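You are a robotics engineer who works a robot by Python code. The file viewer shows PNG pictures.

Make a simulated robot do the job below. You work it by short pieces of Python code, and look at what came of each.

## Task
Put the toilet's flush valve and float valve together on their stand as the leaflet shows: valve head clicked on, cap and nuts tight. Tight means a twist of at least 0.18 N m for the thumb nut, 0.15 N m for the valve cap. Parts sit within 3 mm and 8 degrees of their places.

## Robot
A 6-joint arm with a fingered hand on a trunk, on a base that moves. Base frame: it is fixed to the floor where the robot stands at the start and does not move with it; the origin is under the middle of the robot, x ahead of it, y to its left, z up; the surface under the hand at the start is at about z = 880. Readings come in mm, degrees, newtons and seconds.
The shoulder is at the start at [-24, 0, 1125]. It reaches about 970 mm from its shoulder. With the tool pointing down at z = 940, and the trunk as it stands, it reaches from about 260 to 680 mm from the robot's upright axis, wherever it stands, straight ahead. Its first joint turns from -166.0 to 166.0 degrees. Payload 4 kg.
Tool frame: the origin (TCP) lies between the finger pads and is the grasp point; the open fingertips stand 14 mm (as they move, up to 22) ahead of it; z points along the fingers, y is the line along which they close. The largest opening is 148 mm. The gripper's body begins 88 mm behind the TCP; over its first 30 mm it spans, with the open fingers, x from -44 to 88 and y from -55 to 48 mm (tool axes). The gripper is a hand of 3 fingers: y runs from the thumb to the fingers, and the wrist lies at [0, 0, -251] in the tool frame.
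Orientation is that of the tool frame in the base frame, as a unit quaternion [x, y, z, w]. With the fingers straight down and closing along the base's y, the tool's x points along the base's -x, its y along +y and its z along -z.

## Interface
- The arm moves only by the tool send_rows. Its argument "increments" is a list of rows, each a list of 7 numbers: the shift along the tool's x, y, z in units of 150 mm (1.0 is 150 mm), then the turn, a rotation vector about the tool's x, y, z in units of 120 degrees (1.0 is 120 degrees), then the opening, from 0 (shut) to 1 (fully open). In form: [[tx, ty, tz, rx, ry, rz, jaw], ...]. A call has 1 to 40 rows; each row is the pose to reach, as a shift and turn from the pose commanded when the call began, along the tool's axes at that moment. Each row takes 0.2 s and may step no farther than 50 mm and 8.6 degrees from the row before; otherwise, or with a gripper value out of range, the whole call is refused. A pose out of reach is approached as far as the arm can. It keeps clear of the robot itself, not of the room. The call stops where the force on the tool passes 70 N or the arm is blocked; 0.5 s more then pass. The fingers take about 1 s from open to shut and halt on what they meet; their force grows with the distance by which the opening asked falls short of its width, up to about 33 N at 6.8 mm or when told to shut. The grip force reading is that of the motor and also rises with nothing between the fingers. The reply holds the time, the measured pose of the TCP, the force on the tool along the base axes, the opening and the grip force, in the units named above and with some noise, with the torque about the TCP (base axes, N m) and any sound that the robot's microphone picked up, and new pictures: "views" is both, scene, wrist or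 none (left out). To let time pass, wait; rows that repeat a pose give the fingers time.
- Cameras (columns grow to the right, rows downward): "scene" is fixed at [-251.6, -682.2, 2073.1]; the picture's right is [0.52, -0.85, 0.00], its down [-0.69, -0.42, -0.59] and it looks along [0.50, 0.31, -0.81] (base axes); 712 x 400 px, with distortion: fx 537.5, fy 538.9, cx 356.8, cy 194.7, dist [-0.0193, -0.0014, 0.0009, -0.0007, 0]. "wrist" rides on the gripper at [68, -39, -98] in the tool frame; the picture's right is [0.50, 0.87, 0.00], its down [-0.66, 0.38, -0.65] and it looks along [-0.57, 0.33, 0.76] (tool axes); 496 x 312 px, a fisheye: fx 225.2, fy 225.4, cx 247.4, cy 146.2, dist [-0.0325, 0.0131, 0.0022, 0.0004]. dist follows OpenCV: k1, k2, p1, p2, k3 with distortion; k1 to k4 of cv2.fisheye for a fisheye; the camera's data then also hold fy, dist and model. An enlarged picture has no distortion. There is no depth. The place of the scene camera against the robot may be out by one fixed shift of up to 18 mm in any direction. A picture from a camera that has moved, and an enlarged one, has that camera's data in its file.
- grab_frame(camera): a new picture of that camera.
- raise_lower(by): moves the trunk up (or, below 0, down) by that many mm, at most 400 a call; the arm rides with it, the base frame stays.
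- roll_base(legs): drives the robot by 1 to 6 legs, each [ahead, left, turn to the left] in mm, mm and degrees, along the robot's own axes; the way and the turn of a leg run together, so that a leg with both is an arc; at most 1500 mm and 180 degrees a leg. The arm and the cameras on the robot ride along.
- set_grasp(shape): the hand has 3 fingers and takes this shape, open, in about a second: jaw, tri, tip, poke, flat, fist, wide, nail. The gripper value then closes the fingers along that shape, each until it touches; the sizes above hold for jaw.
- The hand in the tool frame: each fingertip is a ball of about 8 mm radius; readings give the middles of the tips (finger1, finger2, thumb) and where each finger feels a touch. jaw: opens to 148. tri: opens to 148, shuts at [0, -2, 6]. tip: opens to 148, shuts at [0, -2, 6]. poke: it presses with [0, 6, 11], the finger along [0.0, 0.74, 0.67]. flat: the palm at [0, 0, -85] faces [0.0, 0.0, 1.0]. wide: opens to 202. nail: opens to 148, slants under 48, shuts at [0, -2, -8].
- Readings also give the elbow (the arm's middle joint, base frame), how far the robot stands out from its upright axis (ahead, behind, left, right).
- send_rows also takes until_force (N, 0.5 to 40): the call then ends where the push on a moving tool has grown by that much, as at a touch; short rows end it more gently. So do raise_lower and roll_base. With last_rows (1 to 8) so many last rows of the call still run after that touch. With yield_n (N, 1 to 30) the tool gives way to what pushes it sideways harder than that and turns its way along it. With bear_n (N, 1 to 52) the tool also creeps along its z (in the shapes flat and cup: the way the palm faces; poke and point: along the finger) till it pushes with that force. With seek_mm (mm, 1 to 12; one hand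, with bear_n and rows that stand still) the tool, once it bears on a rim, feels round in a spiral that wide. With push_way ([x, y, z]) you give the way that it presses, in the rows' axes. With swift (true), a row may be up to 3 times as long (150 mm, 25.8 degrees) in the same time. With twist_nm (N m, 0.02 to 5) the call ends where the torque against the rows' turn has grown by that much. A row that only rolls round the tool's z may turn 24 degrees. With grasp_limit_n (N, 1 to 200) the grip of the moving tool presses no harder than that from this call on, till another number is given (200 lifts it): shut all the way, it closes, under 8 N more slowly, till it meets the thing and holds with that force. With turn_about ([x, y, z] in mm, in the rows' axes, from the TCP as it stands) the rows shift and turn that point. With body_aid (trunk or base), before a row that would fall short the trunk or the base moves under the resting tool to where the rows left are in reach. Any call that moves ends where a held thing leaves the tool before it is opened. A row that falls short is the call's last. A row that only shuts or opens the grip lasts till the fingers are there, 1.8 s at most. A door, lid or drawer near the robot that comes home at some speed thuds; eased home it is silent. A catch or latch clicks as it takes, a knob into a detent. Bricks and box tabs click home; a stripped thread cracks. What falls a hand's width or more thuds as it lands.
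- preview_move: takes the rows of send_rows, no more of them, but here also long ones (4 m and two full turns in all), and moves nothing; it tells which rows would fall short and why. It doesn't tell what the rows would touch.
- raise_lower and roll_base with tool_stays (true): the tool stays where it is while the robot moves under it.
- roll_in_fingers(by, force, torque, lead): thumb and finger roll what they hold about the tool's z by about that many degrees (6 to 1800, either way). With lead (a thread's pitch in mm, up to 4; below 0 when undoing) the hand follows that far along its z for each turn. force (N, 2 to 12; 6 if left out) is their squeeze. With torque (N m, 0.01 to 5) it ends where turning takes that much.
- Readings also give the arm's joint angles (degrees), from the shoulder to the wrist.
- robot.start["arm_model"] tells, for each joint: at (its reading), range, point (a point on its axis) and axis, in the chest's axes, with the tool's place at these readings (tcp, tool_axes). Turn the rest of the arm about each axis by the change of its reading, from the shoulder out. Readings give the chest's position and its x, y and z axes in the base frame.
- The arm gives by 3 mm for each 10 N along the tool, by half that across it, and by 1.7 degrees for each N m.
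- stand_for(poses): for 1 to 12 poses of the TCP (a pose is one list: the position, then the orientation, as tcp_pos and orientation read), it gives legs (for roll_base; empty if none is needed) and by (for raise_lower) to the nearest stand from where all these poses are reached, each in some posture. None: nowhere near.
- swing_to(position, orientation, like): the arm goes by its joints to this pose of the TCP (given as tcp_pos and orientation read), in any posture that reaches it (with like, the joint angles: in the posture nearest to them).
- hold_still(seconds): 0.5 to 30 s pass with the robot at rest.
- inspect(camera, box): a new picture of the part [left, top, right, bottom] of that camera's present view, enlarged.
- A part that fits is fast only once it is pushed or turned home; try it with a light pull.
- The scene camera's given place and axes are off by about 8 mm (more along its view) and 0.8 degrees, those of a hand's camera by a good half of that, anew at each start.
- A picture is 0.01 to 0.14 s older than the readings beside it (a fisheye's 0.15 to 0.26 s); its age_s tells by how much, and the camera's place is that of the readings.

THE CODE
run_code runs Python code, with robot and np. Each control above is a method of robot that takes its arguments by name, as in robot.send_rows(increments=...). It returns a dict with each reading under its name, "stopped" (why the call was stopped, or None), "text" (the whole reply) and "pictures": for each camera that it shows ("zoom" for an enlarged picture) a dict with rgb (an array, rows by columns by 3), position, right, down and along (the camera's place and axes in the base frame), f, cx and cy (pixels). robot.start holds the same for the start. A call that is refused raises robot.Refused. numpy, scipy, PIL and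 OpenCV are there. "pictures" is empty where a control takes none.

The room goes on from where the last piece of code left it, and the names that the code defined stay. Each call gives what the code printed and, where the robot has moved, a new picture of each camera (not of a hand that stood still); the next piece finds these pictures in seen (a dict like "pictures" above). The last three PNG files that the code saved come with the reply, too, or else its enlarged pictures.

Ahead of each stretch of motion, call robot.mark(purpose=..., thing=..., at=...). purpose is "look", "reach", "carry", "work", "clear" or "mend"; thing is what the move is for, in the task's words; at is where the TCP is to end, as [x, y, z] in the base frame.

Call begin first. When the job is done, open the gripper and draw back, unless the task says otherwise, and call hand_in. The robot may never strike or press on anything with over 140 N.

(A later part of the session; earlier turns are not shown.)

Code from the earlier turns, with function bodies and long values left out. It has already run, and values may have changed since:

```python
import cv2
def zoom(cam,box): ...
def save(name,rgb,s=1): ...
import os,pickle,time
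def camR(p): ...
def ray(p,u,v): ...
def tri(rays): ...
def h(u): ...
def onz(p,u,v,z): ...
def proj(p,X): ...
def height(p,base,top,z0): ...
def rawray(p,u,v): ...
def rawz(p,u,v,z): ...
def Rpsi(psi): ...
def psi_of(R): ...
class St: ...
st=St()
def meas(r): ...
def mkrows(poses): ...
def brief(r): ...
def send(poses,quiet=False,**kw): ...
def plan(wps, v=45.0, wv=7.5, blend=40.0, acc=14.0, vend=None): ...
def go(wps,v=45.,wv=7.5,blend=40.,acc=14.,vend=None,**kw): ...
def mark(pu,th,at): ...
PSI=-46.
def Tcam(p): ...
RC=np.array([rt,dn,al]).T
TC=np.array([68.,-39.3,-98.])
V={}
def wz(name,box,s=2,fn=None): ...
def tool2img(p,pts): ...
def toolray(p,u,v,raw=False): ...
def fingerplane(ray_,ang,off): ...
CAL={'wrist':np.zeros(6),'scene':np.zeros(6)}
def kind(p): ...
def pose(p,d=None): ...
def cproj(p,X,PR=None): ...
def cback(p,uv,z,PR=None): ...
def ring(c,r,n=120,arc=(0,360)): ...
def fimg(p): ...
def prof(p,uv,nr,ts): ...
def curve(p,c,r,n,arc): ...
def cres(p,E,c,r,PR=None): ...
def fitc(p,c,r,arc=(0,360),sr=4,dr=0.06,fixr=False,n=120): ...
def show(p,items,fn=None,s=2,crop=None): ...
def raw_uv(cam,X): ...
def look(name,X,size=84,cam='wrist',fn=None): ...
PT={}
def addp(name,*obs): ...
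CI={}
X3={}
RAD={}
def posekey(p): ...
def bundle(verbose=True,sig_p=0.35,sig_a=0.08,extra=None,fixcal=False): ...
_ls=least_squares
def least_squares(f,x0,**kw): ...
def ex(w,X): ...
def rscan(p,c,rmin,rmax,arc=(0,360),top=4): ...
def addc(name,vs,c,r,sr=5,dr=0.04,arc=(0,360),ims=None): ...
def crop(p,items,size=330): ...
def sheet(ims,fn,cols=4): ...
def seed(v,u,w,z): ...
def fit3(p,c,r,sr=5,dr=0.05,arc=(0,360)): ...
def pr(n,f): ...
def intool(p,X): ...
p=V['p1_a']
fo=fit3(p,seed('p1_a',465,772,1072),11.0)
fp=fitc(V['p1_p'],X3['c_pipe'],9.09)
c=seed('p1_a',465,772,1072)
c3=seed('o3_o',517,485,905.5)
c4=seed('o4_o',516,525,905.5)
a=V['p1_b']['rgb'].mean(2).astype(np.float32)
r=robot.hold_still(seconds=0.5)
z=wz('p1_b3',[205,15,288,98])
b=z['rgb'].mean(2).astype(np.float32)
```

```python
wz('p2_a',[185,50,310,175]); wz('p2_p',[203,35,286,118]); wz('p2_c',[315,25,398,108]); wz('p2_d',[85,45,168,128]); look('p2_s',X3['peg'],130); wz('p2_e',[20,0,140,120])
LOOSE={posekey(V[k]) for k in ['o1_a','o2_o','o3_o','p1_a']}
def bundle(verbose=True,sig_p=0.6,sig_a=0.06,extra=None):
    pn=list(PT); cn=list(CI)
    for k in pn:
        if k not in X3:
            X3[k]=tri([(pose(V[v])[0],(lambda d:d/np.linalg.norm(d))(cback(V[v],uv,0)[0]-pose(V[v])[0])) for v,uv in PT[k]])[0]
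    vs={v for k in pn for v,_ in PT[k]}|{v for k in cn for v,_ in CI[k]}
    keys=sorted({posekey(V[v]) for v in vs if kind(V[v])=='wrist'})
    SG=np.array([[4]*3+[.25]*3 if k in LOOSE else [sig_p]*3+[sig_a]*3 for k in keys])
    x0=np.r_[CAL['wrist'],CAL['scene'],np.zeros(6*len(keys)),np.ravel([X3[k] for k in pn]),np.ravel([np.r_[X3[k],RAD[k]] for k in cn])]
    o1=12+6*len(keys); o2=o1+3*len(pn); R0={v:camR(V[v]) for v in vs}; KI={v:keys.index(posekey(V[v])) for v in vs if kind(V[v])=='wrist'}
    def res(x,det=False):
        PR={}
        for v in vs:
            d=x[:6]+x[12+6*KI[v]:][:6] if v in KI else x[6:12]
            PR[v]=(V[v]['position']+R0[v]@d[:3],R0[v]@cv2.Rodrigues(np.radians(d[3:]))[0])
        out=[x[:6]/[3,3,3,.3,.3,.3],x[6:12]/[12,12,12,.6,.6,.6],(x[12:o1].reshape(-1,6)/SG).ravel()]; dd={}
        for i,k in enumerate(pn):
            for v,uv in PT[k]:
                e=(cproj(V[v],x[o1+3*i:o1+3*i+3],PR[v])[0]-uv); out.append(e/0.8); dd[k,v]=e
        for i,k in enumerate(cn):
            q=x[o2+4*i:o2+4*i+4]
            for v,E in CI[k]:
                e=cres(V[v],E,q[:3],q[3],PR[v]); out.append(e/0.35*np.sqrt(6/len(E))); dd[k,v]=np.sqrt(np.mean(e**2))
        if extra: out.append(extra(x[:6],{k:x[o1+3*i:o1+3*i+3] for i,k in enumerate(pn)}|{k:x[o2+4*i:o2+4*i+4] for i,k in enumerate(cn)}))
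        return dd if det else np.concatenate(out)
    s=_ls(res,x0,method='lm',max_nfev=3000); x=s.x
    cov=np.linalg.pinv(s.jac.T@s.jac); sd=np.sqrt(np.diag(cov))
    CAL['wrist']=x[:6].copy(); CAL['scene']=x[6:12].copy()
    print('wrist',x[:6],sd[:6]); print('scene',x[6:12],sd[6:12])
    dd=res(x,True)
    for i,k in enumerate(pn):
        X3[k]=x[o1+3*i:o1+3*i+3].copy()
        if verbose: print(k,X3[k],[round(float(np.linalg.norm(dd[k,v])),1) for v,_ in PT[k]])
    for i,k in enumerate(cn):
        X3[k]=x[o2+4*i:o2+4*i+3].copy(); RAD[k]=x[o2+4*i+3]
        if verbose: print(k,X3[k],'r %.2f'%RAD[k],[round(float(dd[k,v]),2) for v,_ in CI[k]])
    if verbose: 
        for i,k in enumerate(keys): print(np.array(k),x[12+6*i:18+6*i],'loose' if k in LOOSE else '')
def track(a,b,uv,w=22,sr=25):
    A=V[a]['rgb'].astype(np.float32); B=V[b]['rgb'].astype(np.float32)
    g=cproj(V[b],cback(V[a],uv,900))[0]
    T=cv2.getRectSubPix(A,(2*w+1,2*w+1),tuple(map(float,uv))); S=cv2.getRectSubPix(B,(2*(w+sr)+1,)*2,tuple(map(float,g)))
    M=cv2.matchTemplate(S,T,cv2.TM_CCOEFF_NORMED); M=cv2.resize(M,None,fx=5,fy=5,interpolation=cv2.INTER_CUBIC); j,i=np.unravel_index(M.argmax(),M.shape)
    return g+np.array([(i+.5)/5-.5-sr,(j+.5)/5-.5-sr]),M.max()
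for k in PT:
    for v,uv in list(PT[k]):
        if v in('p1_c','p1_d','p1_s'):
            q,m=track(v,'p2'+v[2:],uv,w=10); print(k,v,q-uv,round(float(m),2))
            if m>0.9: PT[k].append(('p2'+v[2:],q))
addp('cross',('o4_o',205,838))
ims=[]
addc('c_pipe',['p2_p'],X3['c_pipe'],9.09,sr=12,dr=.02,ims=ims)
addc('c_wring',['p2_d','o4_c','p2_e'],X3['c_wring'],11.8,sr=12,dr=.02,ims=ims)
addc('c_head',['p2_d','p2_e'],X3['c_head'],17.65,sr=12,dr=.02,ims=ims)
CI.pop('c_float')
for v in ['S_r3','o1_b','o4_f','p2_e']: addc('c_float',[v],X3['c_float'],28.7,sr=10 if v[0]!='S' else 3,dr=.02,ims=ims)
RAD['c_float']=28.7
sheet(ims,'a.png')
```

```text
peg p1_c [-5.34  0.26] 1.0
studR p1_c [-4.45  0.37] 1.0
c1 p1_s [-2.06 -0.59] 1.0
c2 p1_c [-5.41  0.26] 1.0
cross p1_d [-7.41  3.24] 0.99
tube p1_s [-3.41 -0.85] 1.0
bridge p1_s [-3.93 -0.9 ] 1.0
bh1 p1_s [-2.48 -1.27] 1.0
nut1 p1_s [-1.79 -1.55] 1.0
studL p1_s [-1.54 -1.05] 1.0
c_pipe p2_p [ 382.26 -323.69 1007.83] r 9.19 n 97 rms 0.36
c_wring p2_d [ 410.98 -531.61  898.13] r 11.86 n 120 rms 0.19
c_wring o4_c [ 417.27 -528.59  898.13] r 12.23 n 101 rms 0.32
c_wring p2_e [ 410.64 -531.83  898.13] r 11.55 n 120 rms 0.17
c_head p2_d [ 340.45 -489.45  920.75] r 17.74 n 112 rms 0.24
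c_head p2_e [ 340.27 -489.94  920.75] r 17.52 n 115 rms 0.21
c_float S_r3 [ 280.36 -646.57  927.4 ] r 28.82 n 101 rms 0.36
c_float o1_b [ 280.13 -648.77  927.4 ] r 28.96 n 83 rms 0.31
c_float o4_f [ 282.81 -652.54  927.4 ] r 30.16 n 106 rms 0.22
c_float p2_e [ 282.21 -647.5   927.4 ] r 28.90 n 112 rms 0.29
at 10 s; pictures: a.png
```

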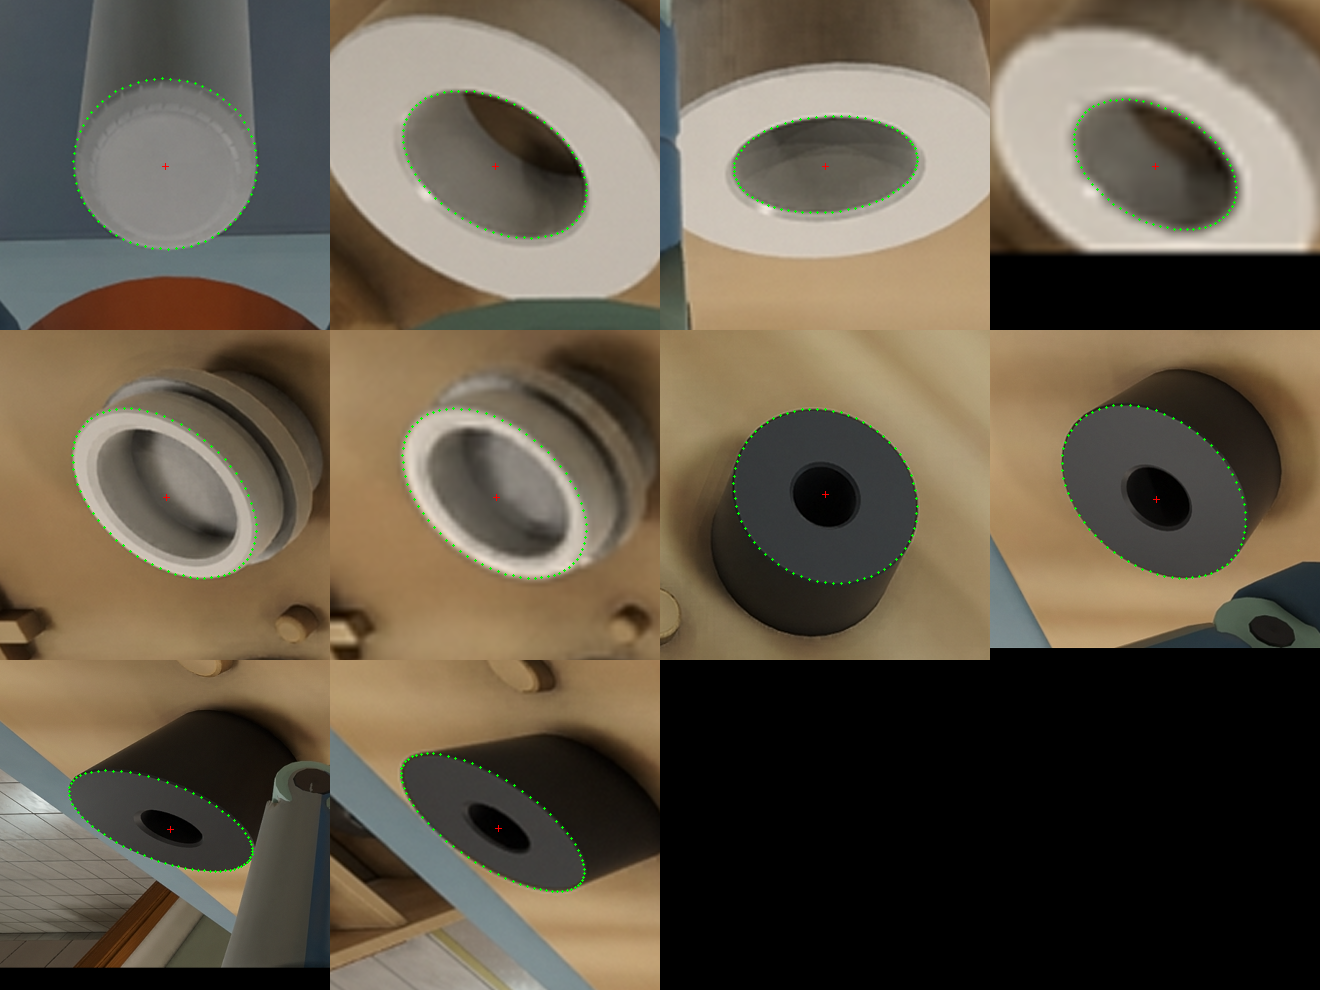

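```python
CI['c_wring']=[q for q in CI['c_wring'] if q[0]!='p2_e']
PT['peg']=[q for q in PT['peg'] if q[0] not in('o1_d','W0_a')]
p=V['p2_a']
fo=fit3(p,seed('p2_a',465,787,1076),11.0,sr=2,dr=0.03); pr('orange',fo); print(rscan(p,fo['c'],8,18))
o,R=pose(p); HELD=[(fo['c']-o)@R]
def cam2tool(c,w): return TC+RC@(w[:3]+cv2.Rodrigues(np.radians(w[3:]))[0]@c)
def ex2(w,X): return np.r_[ex(w,X),np.ravel([cam2tool(c,w)[:2]/0.8 for c in HELD]),(X['studL'][2]-X['studR'][2])/0.3,(X['c_pipe'][3]-9.05)/0.05]
bundle(extra=ex2)
print(cam2tool(HELD[0],CAL['wrist']))
fo=fit3(p,seed('p2_a',465,787,1076),11.0,sr=2,dr=0.03); pr('orange',fo)
fp=fit3(V['p2_p'],X3['c_pipe'],RAD['c_pipe']); pr('pipe',fp)
fp=fitc(V['p2_p'],X3['c_pipe'],RAD['c_pipe']); pr('pipe z fixed',fp)
show(p,[fo,(fo['c']-[0,0,25],16),(fo['c']-[0,0,1],16),(np.r_[fo['c'][:2],X3['c_pipe'][2]],9.05)],'a.png')
```

```text
orange [ 386.67 -323.58 1075.42] r 11.00 n 85 rms 0.30
[(8.75, 10.8), (11.0, 16.3), (15.95, 18.0), (16.8, 8.5)]
wrist [ 2.94 -2.68 -2.68 -0.21 -0.34  0.39] [0.63 1.96 2.25 0.07 0.12 0.12]
scene [-14.12   0.42   5.01   0.69   0.03  -0.73] [2.72 2.76 3.32 0.1  0.13 0.13]
peg [ 419.14 -163.79  962.31] [1.6, 0.7, 0.4]
studR [ 405.21 -216.36 1022.99] [0.7, 0.6, 0.5, 0.8]
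c4 [ 296.06 -357.16  896.82] [0.5, 0.5]
c3 [ 428.38 -392.3   896.63] [0.2, 0.7, 0.3]
c1 [377.48 -51.29 896.6 ] [1.4, 0.2, 0.8, 1.0]
c2 [510.19 -85.76 896.55] [0.5, 1.1, 0.1, 0.4]
cap [ 248.15 -480.57  905.55] [1.2, 0.6, 2.7]
chrome [ 418.51 -597.79  915.46] [0.9, 1.0, 1.1]
purple [ 444.26 -674.88  896.67] [0.2, 0.4, 0.3]
dia [ 502.7  -556.31  893.29] [0.4, 0.1, 0.4]
cross [ 352.1  -580.56  896.83] [0.2, 0.9, 1.0, 0.5, 0.5, 0.2, 0.4, 0.6]
trayc [ 233.68 -402.14  884.92] [0.1, 0.2]
tube [442.13  -2.89 989.36] [1.0, 0.4, 0.7, 0.7]
green [428.9  106.93 909.6 ] [0.6, 1.0]
bridge [550.48 174.36 902.77] [1.1, 1.1, 1.8, 2.2]
bh1 [536.12 121.81 902.13] [0.1, 0.3, 0.4, 0.4]
bh2 [564.67 228.21 902.25] [0.2, 0.3]
nut1 [628.41 136.22 900.01] [0.6, 0.6, 1.4, 1.5]
sp1 [647.78  71.73 975.66] [0.0, 0.1]
studL [ 432.84 -110.4  1022.93] [0.5, 0.7, 0.1, 0.6]
c_orange [ 307.58 -532.43  910.91] r 10.83 [0.16, 0.21, 0.24]
c_wring [ 402.46 -527.05  904.52] r 11.62 [0.22, 0.22, 0.23, 0.19, 0.2, 0.18, 0.41]
c_pipe [ 375.92 -322.97 1011.81] r 9.00 [0.35, 0.42, 0.33, 0.42, 0.35]
c_head [ 333.61 -485.46  926.64] r 17.39 [0.32, 0.24, 0.26, 0.27, 0.41]
c_float [ 275.56 -642.54  932.08] r 28.38 [0.36, 0.31, 0.28, 0.46]
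[ 231.6 -513.3 1148.8] [ 1.36 -1.11  0.13 -0.33  0.25 -0.  ] loose
[ 232.5 -511.7 1003.7] [ 0.01  3.24 -2.93 -0.07  0.13 -0.03] loose
[ 232.6 -511.3 1004. ] [ 0.07 -0.01  0.94 -0.05 -0.01  0.03] 
[ 234.  -514.3 1047.7] [ 0.24  2.89 -4.7   0.04 -0.    0.01] loose
[ 289.8 -286.6 1290.1] [ 0.9   0.2   0.19 -0.04  0.02 -0.01] 
[ 305.  -300.1 1170.4] [-1.76  0.99 -0.32  0.07 -0.13 -0.12] loose
[ 305.5 -300.5 1170. ] [-0.92  0.25 -0.47  0.08 -0.04 -0.  ] 
[-1.46  0.69 -4.23]
orange [ 382.44 -322.42 1075.98] r 11.00 n 83 rms 0.32
pipe [ 379.44 -323.18 1005.88] r 9.00 n 79 rms 0.39
pipe z fixed [ 376.67 -322.24 1011.81] r 8.68 n 79 rms 0.38
at 10 s; pictures: a.png
```

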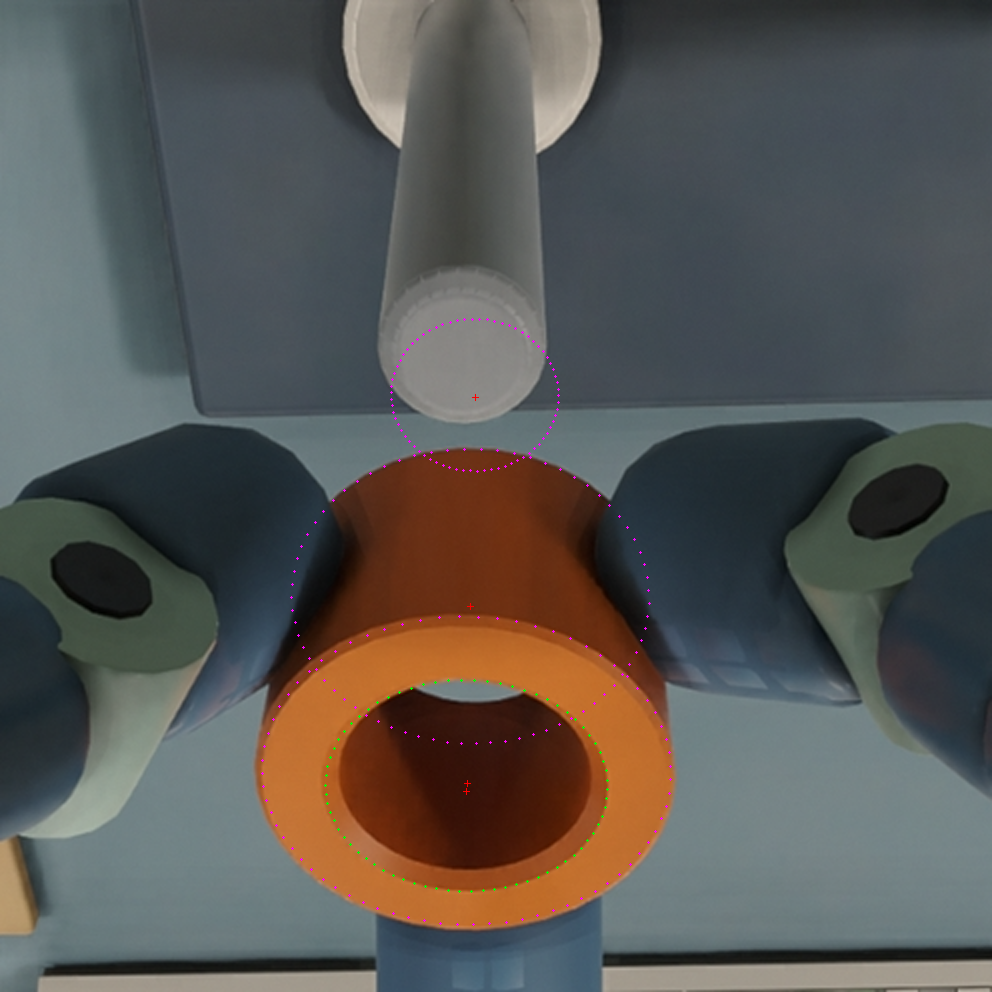

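```python
print(st.p)
def down(z,f=4,step=5,w=None,xy=None,**kw):
    w=st.w if w is None else w
    e=np.r_[st.p[:2] if xy is None else xy,z]; n=max(1,int(np.ceil(np.linalg.norm(e-st.p)/step)))
    R=Rpsi(psi_of(st.R))
    return send([(st.p+(e-st.p)*(i+1)/n,R,w) for i in range(n)],until_force=f,**kw)
mark('carry','orange sleeve',[375.3,-322.1,932])
r=go([([375.3,-322.1,1042],PSI,0)],v=20,acc=10)
r=down(1018,f=4)
```

```text
[ 380. -322. 1072.]
time: 11.0 | tcp_pos: [375.4, -319.2, 1040.9] | orientation: [0.389, 0.921, 0.0, -0.001] | ft_force: [-0.1, -0.8, -0.5] | wrist_torque: [-0.05, -0.04, -0.05] | width: 29.0 | gripper_force: 10.5 | fingertips: [[16.6, 8.6, 5.0], [-17.7, 10.4, 4.6], [-0.5, -21.9, 5.3]] | touch: [[12.1, 6.4, 4.8], [-14.9, 5.9, 4.5], [-1.0, -16.7, 5.0]] | joints allow a turn about the tool's z of: [260.0, -80.0]
time: 12.5 | tcp_pos: [375.9, -321.2, 1027.3] | orientation: [0.389, 0.921, 0.0, -0.001] | ft_force: [0.1, -0.4, 1.0] | wrist_torque: [-0.02, -0.03, 0.01] | width: 29.4 | gripper_force: 13.4 | fingertips: [[16.6, 8.6, 5.0], [-17.7, 10.4, 4.6], [-0.5, -21.9, 5.3]] | touch: [[11.5, 6.1, 5.0], [-14.7, 6.0, 5.2], [-1.0, -17.1, 4.4]] | joints allow a turn about the tool's z of: [260.0, -80.0] | stopped in row 5: the force on the tool changed by as much as was asked; the commanded pose now lies on the row's line, as far along as the tool got
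at 13 s; pictures: scene, wrist
```

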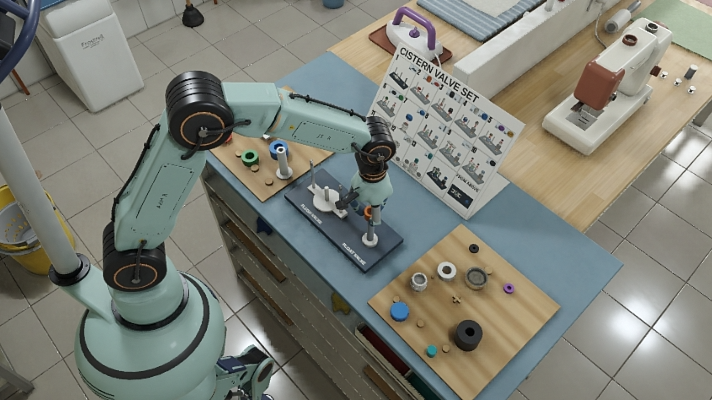

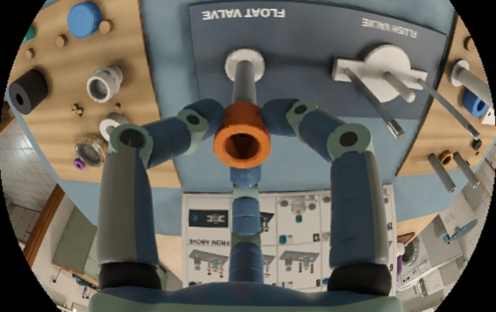

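```python
st.p=np.array([375.3,-322.1,1027.3]); st.R=Rpsi(PSI)
p=wz('p3_a',[185,50,310,175]); print(Tcam(p)[0])
fo3=fit3(p,seed('p3_a',460,787,1032),10.83,sr=4,dr=0.03); pr('orange',fo3); print(intool(p,fo3['c']))
fo2=fit3(V['p2_a'],seed('p2_a',465,787,1076),10.83,sr=2,dr=0.03); print(intool(V['p2_a'],fo2['c']))
show(p,[fo3,(X3['c_pipe'],9),(np.r_[X3['c_pipe'][:2],906],9)],'a.png')
wz('p3_b',[205,25,288,108],fn='b.png')
z=look('S_p3',[376,-322,1010],60,cam='scene',fn='c.png')
```

```text
[ 376.08 -321.68 1028.2 ]
orange [ 375.19 -322.16 1034.88] r 10.83 n 97 rms 0.34
[ 0.27 -0.98 -6.67]
[-0.37  0.13 -5.59]
at 13 s; pictures: a.png, b.png, c.png
```

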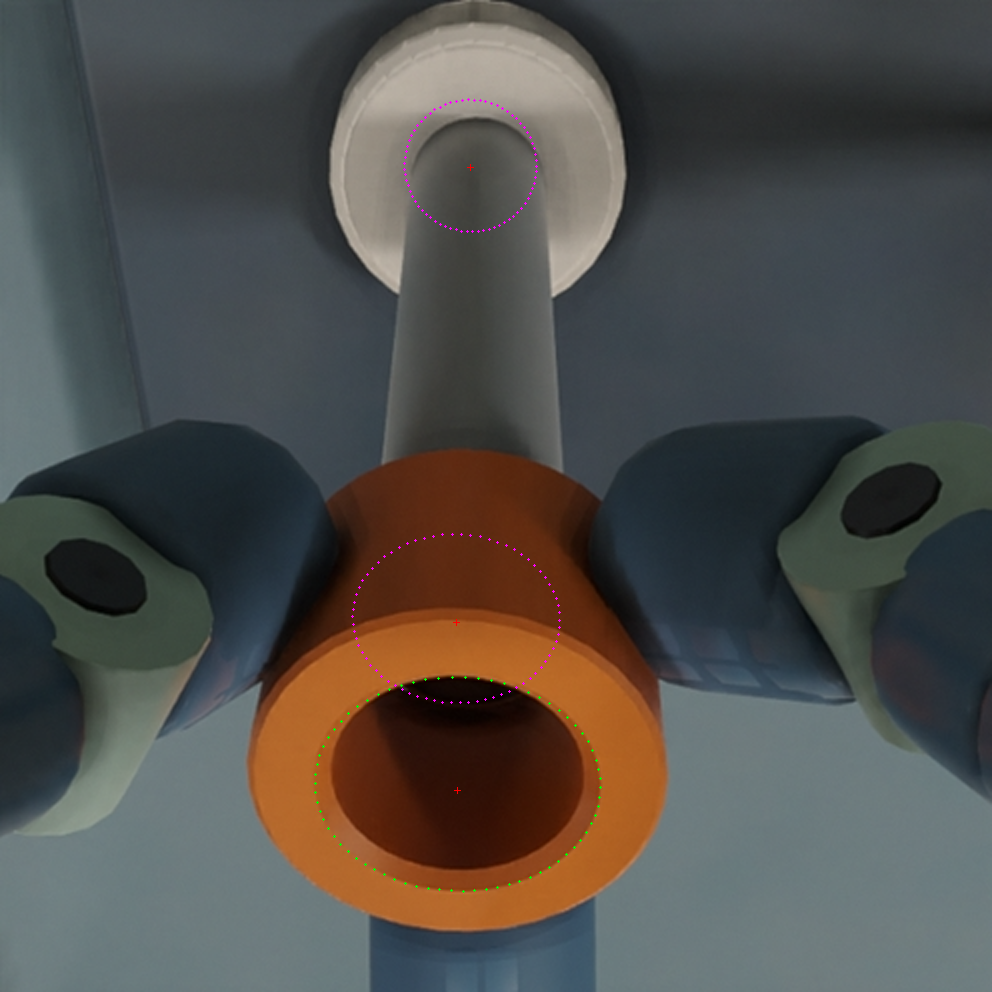

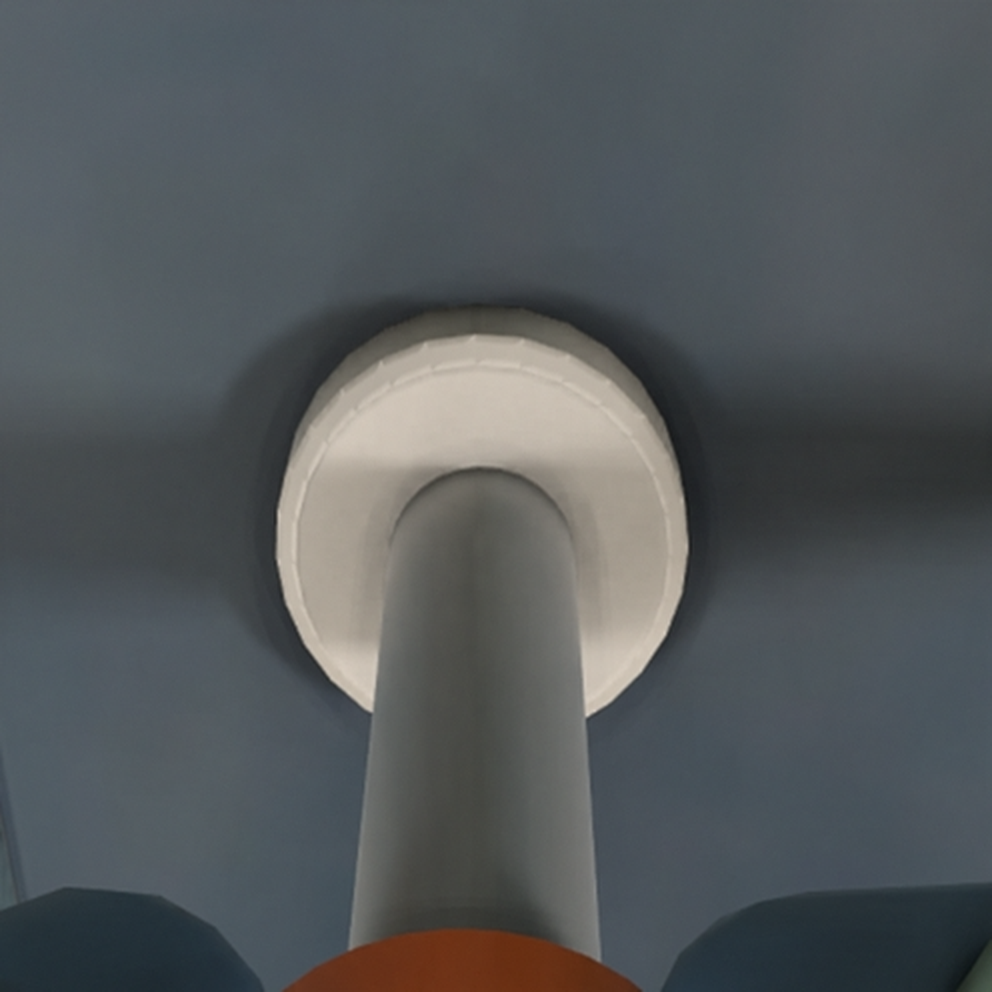

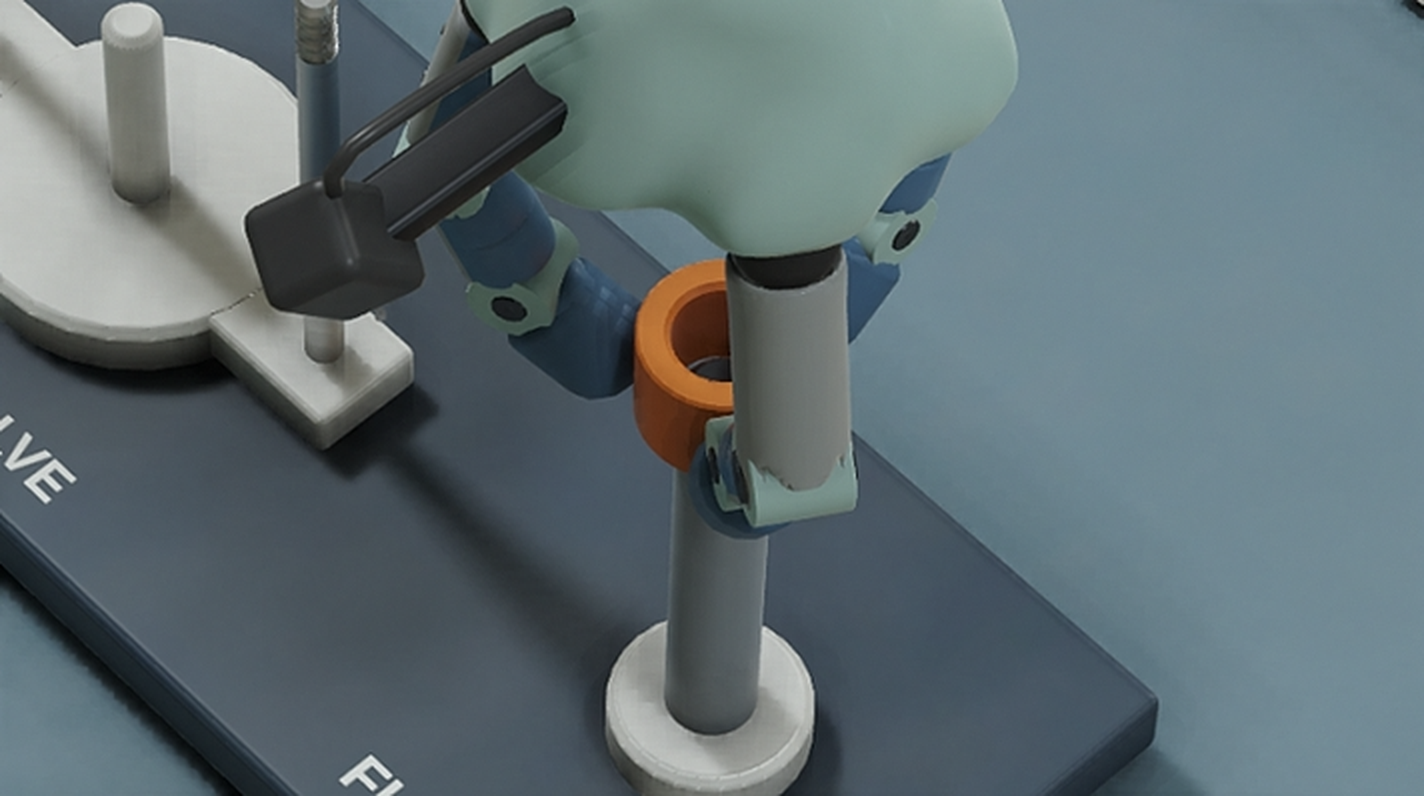

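```python
ims=[]
for v,u,w in [('S_stand',893,533),('W0_a',267,288),('p1_b3',477,489),('p3_b',483,560)]:
    c=seed(v,u,w,906); print(v,c,rscan(V[v],c,15,23))
    addc('c_foot',[v],c,20.0,sr=4,dr=.03,ims=ims)
sheet(ims,'a.png')
```

```text
S_stand [ 377.8  -321.98  906.  ] [(16.85, 6.4), (19.4, 21.5), (20.35, 21.4)]
c_foot S_stand [ 377.55 -321.83  906.  ] r 19.95 n 99 rms 0.21
W0_a [ 375.76 -324.38  906.  ] [(15.2, 2.9), (16.25, 3.1), (20.15, 20.8)]
c_foot W0_a [ 376.65 -324.43  906.  ] r 20.14 n 92 rms 0.26
p1_b3 [ 377.5  -322.29  906.  ] [(20.1, 20.2), (21.1, 5.7), (21.25, 5.6), (21.6, 6.2)]
c_foot p1_b3 [ 377.38 -322.48  906.  ] r 20.07 n 90 rms 0.23
p3_b [ 378.43 -322.62  906.  ] [(20.15, 10.6), (20.35, 10.6), (20.65, 10.5), (20.8, 10.6)]
c_foot p3_b [ 377.64 -322.53  906.  ] r 20.24 n 93 rms 0.29
at 13 s; pictures: a.png
```

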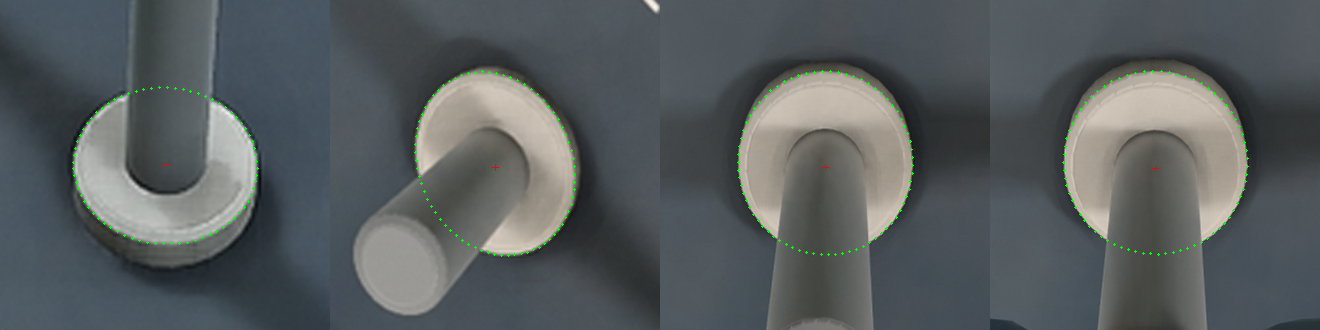

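```python
def send(poses,quiet=False,**kw):
    kw.setdefault('views','none'); p0=st.p.copy()
    r=robot.send_rows(increments=mkrows(poses),**kw); st.last=r; st.log.append(r)
    st.w=poses[-1][2]; m,Rm=meas(r)
    if any(k in kw for k in('yield_n','seek_mm')): st.p,st.R=m,Rm
    elif 'bear_n' in kw: st.p=np.r_[poses[-1][0][:2],m[2]]; st.R=poses[-1][1]
    elif r['stopped']:
        P=np.array([p0]+[q[0] for q in poses]); best=None
        for i in range(len(poses)):
            d=P[i+1]-P[i]; t=np.clip((m-P[i])@d/(d@d+1e-9),0,1); q=P[i]+t*d; e=np.linalg.norm(q-m)
            if best is None or e<best[0]: best=(e,q,i)
        st.p=best[1]; st.R=poses[best[2]][1] if 'twist_nm' not in kw else Rpsi(psi_of(Rm))
    else: st.p=np.array(poses[-1][0],float); st.R=poses[-1][1]
    if not quiet: brief(r)
    return r
def brief(r):
    skip=('elbow','trunk travel','stands out','chest','shape','joint angles','robot x','joints allow','orientation')
    print(' | '.join(l for l in r['text'].split('\n') if not l.startswith(skip)))
def rest(t=0.5):
    r=robot.hold_still(seconds=t); st.last=r; st.log.append(r); brief(r); return r
r=down(1005,f=7,xy=[376.3,-321.6])
```

```text
time: 13.9 | tcp_pos: [375.8, -320.8, 1007.2] | ft_force: [2.1, -0.5, 0.9] | wrist_torque: [0.05, 0.04, -0.02] | width: 29.5 | gripper_force: 14.2 | fingertips: [[15.5, 8.7, 4.6], [-19.3, 10.6, 4.7], [0.5, -20.5, 5.2]] | touch: [[12.0, 7.1, 4.5], [-15.1, 6.7, 5.6], [-1.5, -16.8, 4.8]]
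at 14 s; pictures: scene, wrist
```

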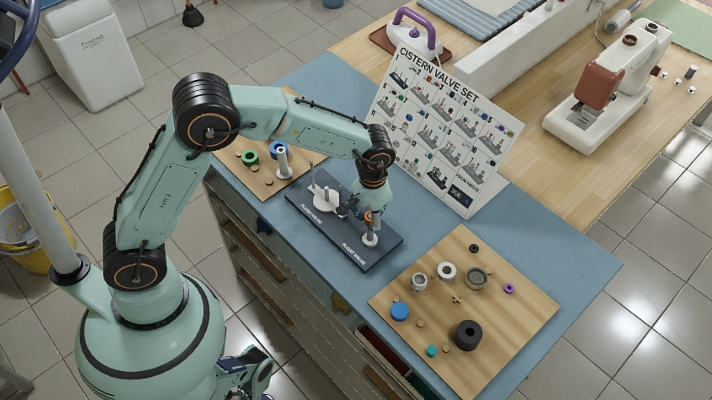

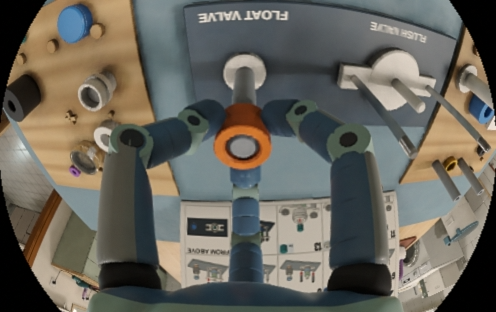

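```python
r=go([([377.0,-321.8,940],PSI,0)],v=16,acc=8)
r=down(929,f=4,step=4)
p=wz('p4_a',[185,50,310,175],fn='a.png')
```

```text
time: 15.5 | tcp_pos: [377.8, -320.8, 940.8] | ft_force: [-0.1, 0.3, -0.7] | wrist_torque: [-0.03, -0.02, 0.04] | width: 29.5 | gripper_force: 15.1 | fingertips: [[15.5, 8.7, 4.6], [-19.3, 10.6, 4.7], [0.5, -20.5, 5.2]] | touch: [[12.4, 5.8, 4.5], [-15.0, 6.8, 4.9], [-0.8, -17.0, 5.3]]
time: 16.4 | tcp_pos: [376.3, -320.5, 931.6] | ft_force: [0.0, 0.2, 0.2] | wrist_torque: [-0.01, -0.01, -0.01] | width: 29.8 | gripper_force: 15.0 | fingertips: [[16.7, 9.2, 5.0], [-17.8, 10.1, 4.7], [0.5, -20.5, 5.2]] | touch: [[11.7, 6.2, 5.1], [-15.0, 7.0, 5.0], [-1.1, -16.7, 5.9]]
at 16 s; pictures: scene, wrist, a.png
```

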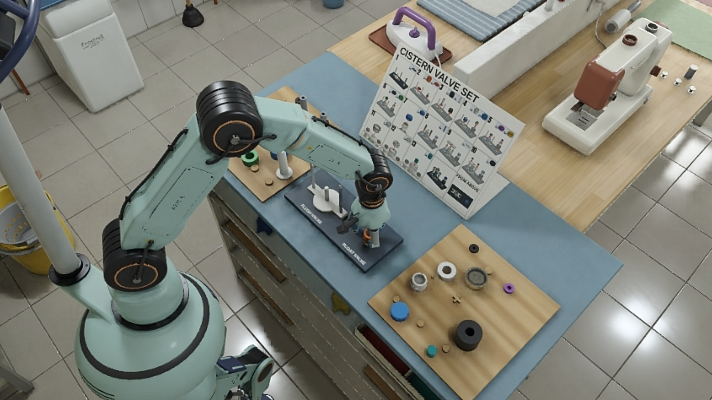

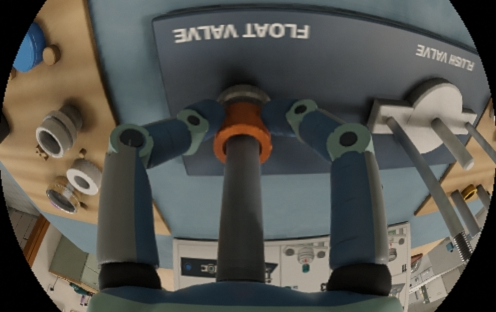

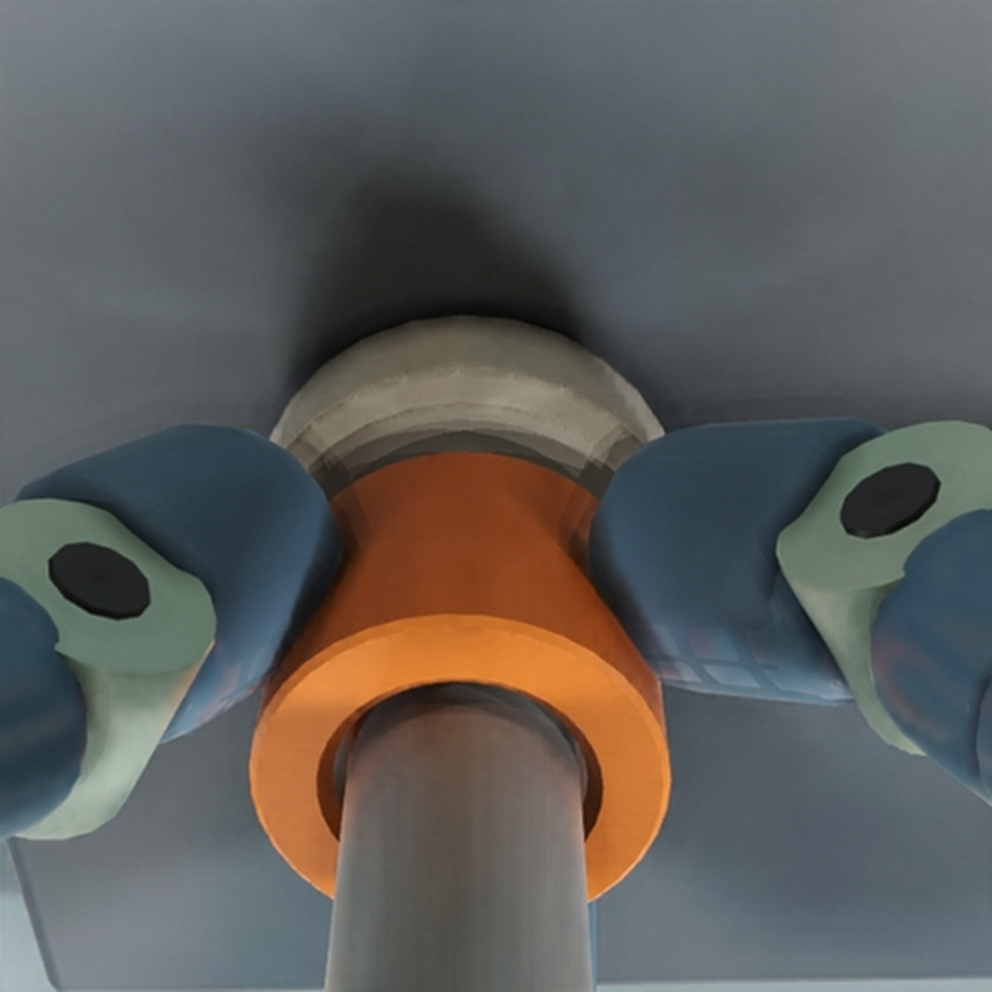

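```python
c=seed('S_l1',376,471,900); f=fitc(V['S_l1'],c,28,sr=3); pr('red',f); print(rscan(V['S_l1'],f['c'],4,32)); red=f['c']
mark('clear','orange sleeve',[377,-322,1055])
r=send([(st.p,st.R,48)],quiet=True)
mark('reach','red seal',[red[0],red[1],905])
r=go([([377,-321.8,1062],PSI,52),([435,0,1058],PSI,76),([red[0],red[1],955],PSI,76)],blend=[25,80])
rest()
p=look('r1_a',red,130); f=fitc(p,red,28,sr=14); pr('red',f); show(p,[f],'a.png')
look('S_o',[376,-322,930],60,cam='scene',fn='b.png')
```

```text
red [451.99 231.1  900.  ] r 28.81 n 110 rms 0.25
[(6.2, 23.5), (28.6, 24.8), (28.85, 24.8), (29.05, 24.8)]
time: 21.4 | tcp_pos: [450.9, 232.7, 956.6] | ft_force: [-0.3, 0.3, 0.6] | wrist_torque: [0.01, -0.01, -0.01] | width: 76.0 | gripper_force: 0.1 | fingertips: [[39.0, 22.9, 5.9], [-38.2, 23.5, 6.4], [0.1, -46.1, 4.5]]
time: 21.9 | tcp_pos: [450.8, 232.2, 957.0] | ft_force: [0.5, -0.1, 0.5] | mean force: [0.02, 0.11, 0.26] | wrist_torque: [0.03, 0.01, -0.03] | width: 76.0 | gripper_force: 0.1 | fingertips: [[39.0, 22.9, 5.9], [-38.2, 23.5, 6.4], [0.1, -46.1, 4.5]]
red [453.94 234.46 900.  ] r 28.16 n 104 rms 0.32
at 22 s; pictures: scene, wrist, a.png, b.png
```

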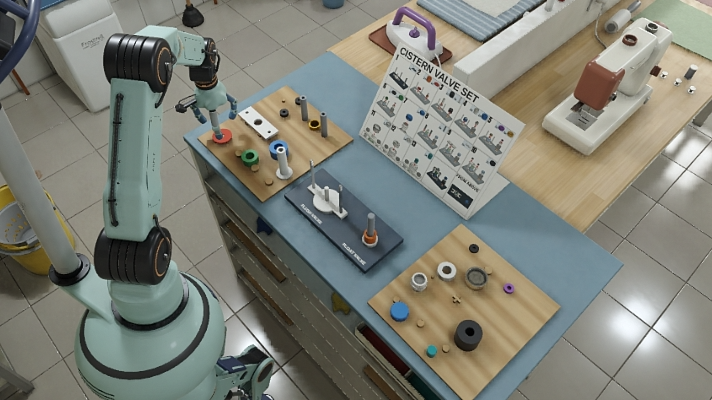

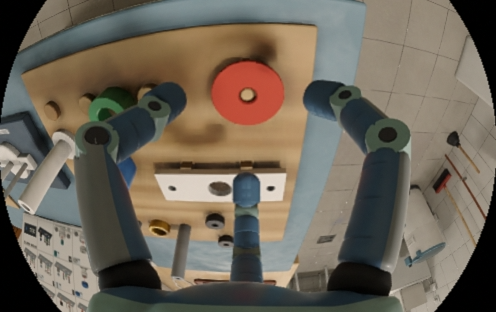

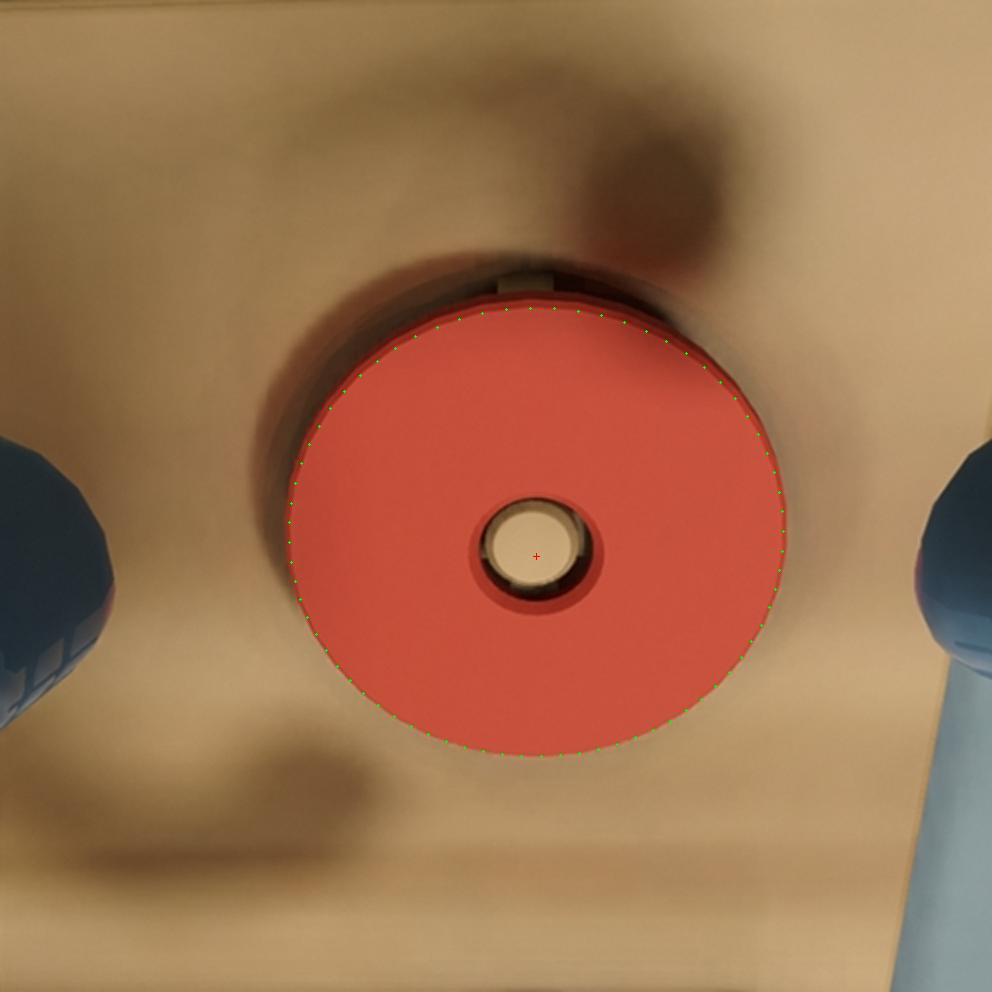

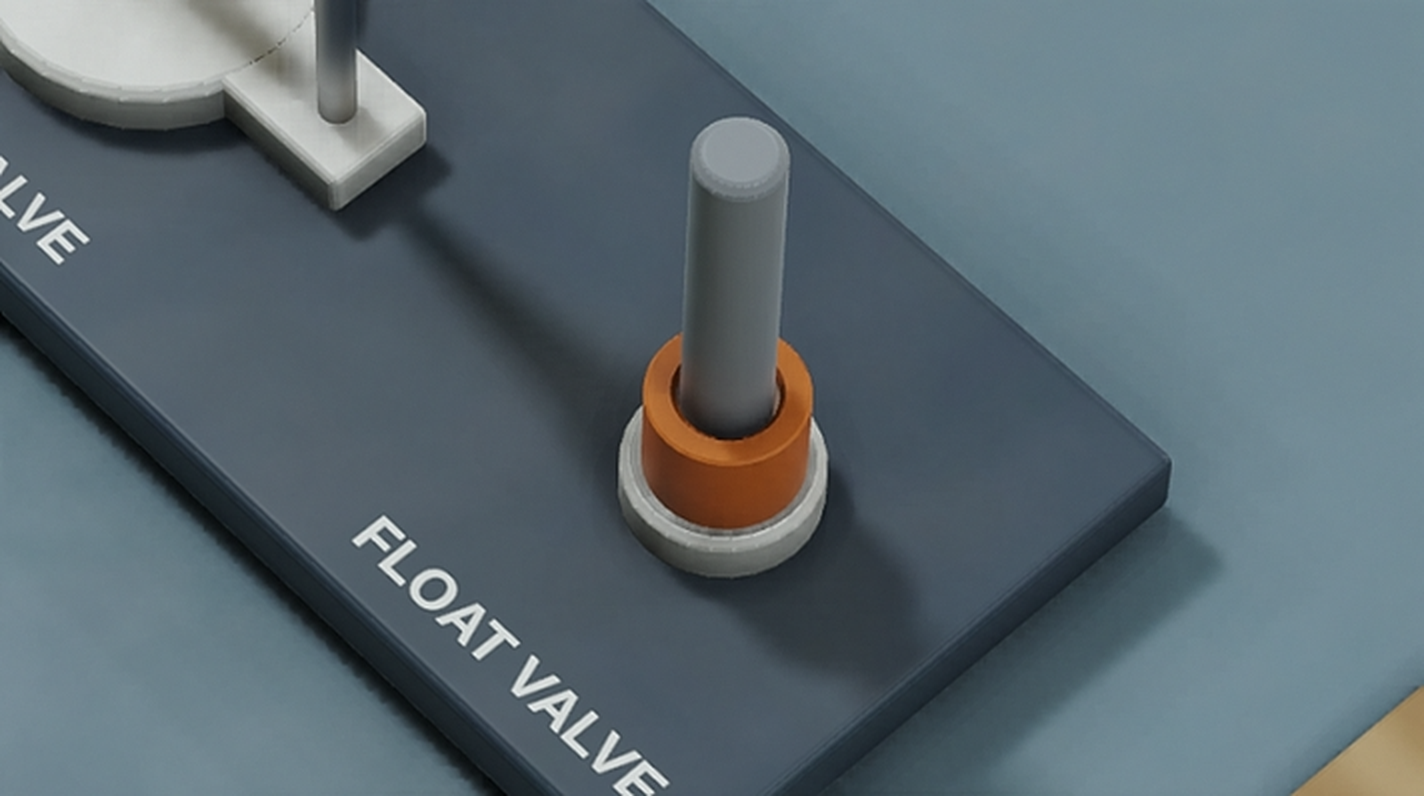

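```python
wz('r1_b',[145,160,255,285],fn='a.png'); wz('r1_c',[15,80,135,220],fn='b.png')
z=zoom('scene',[270,90,350,145]); V['S_l4']=z; save('c.png',z['rgb'],2)
V['S_st3']=zoom('scene',[285,150,375,215])
```

```text
at 22 s; pictures: a.png, b.png, c.png
```

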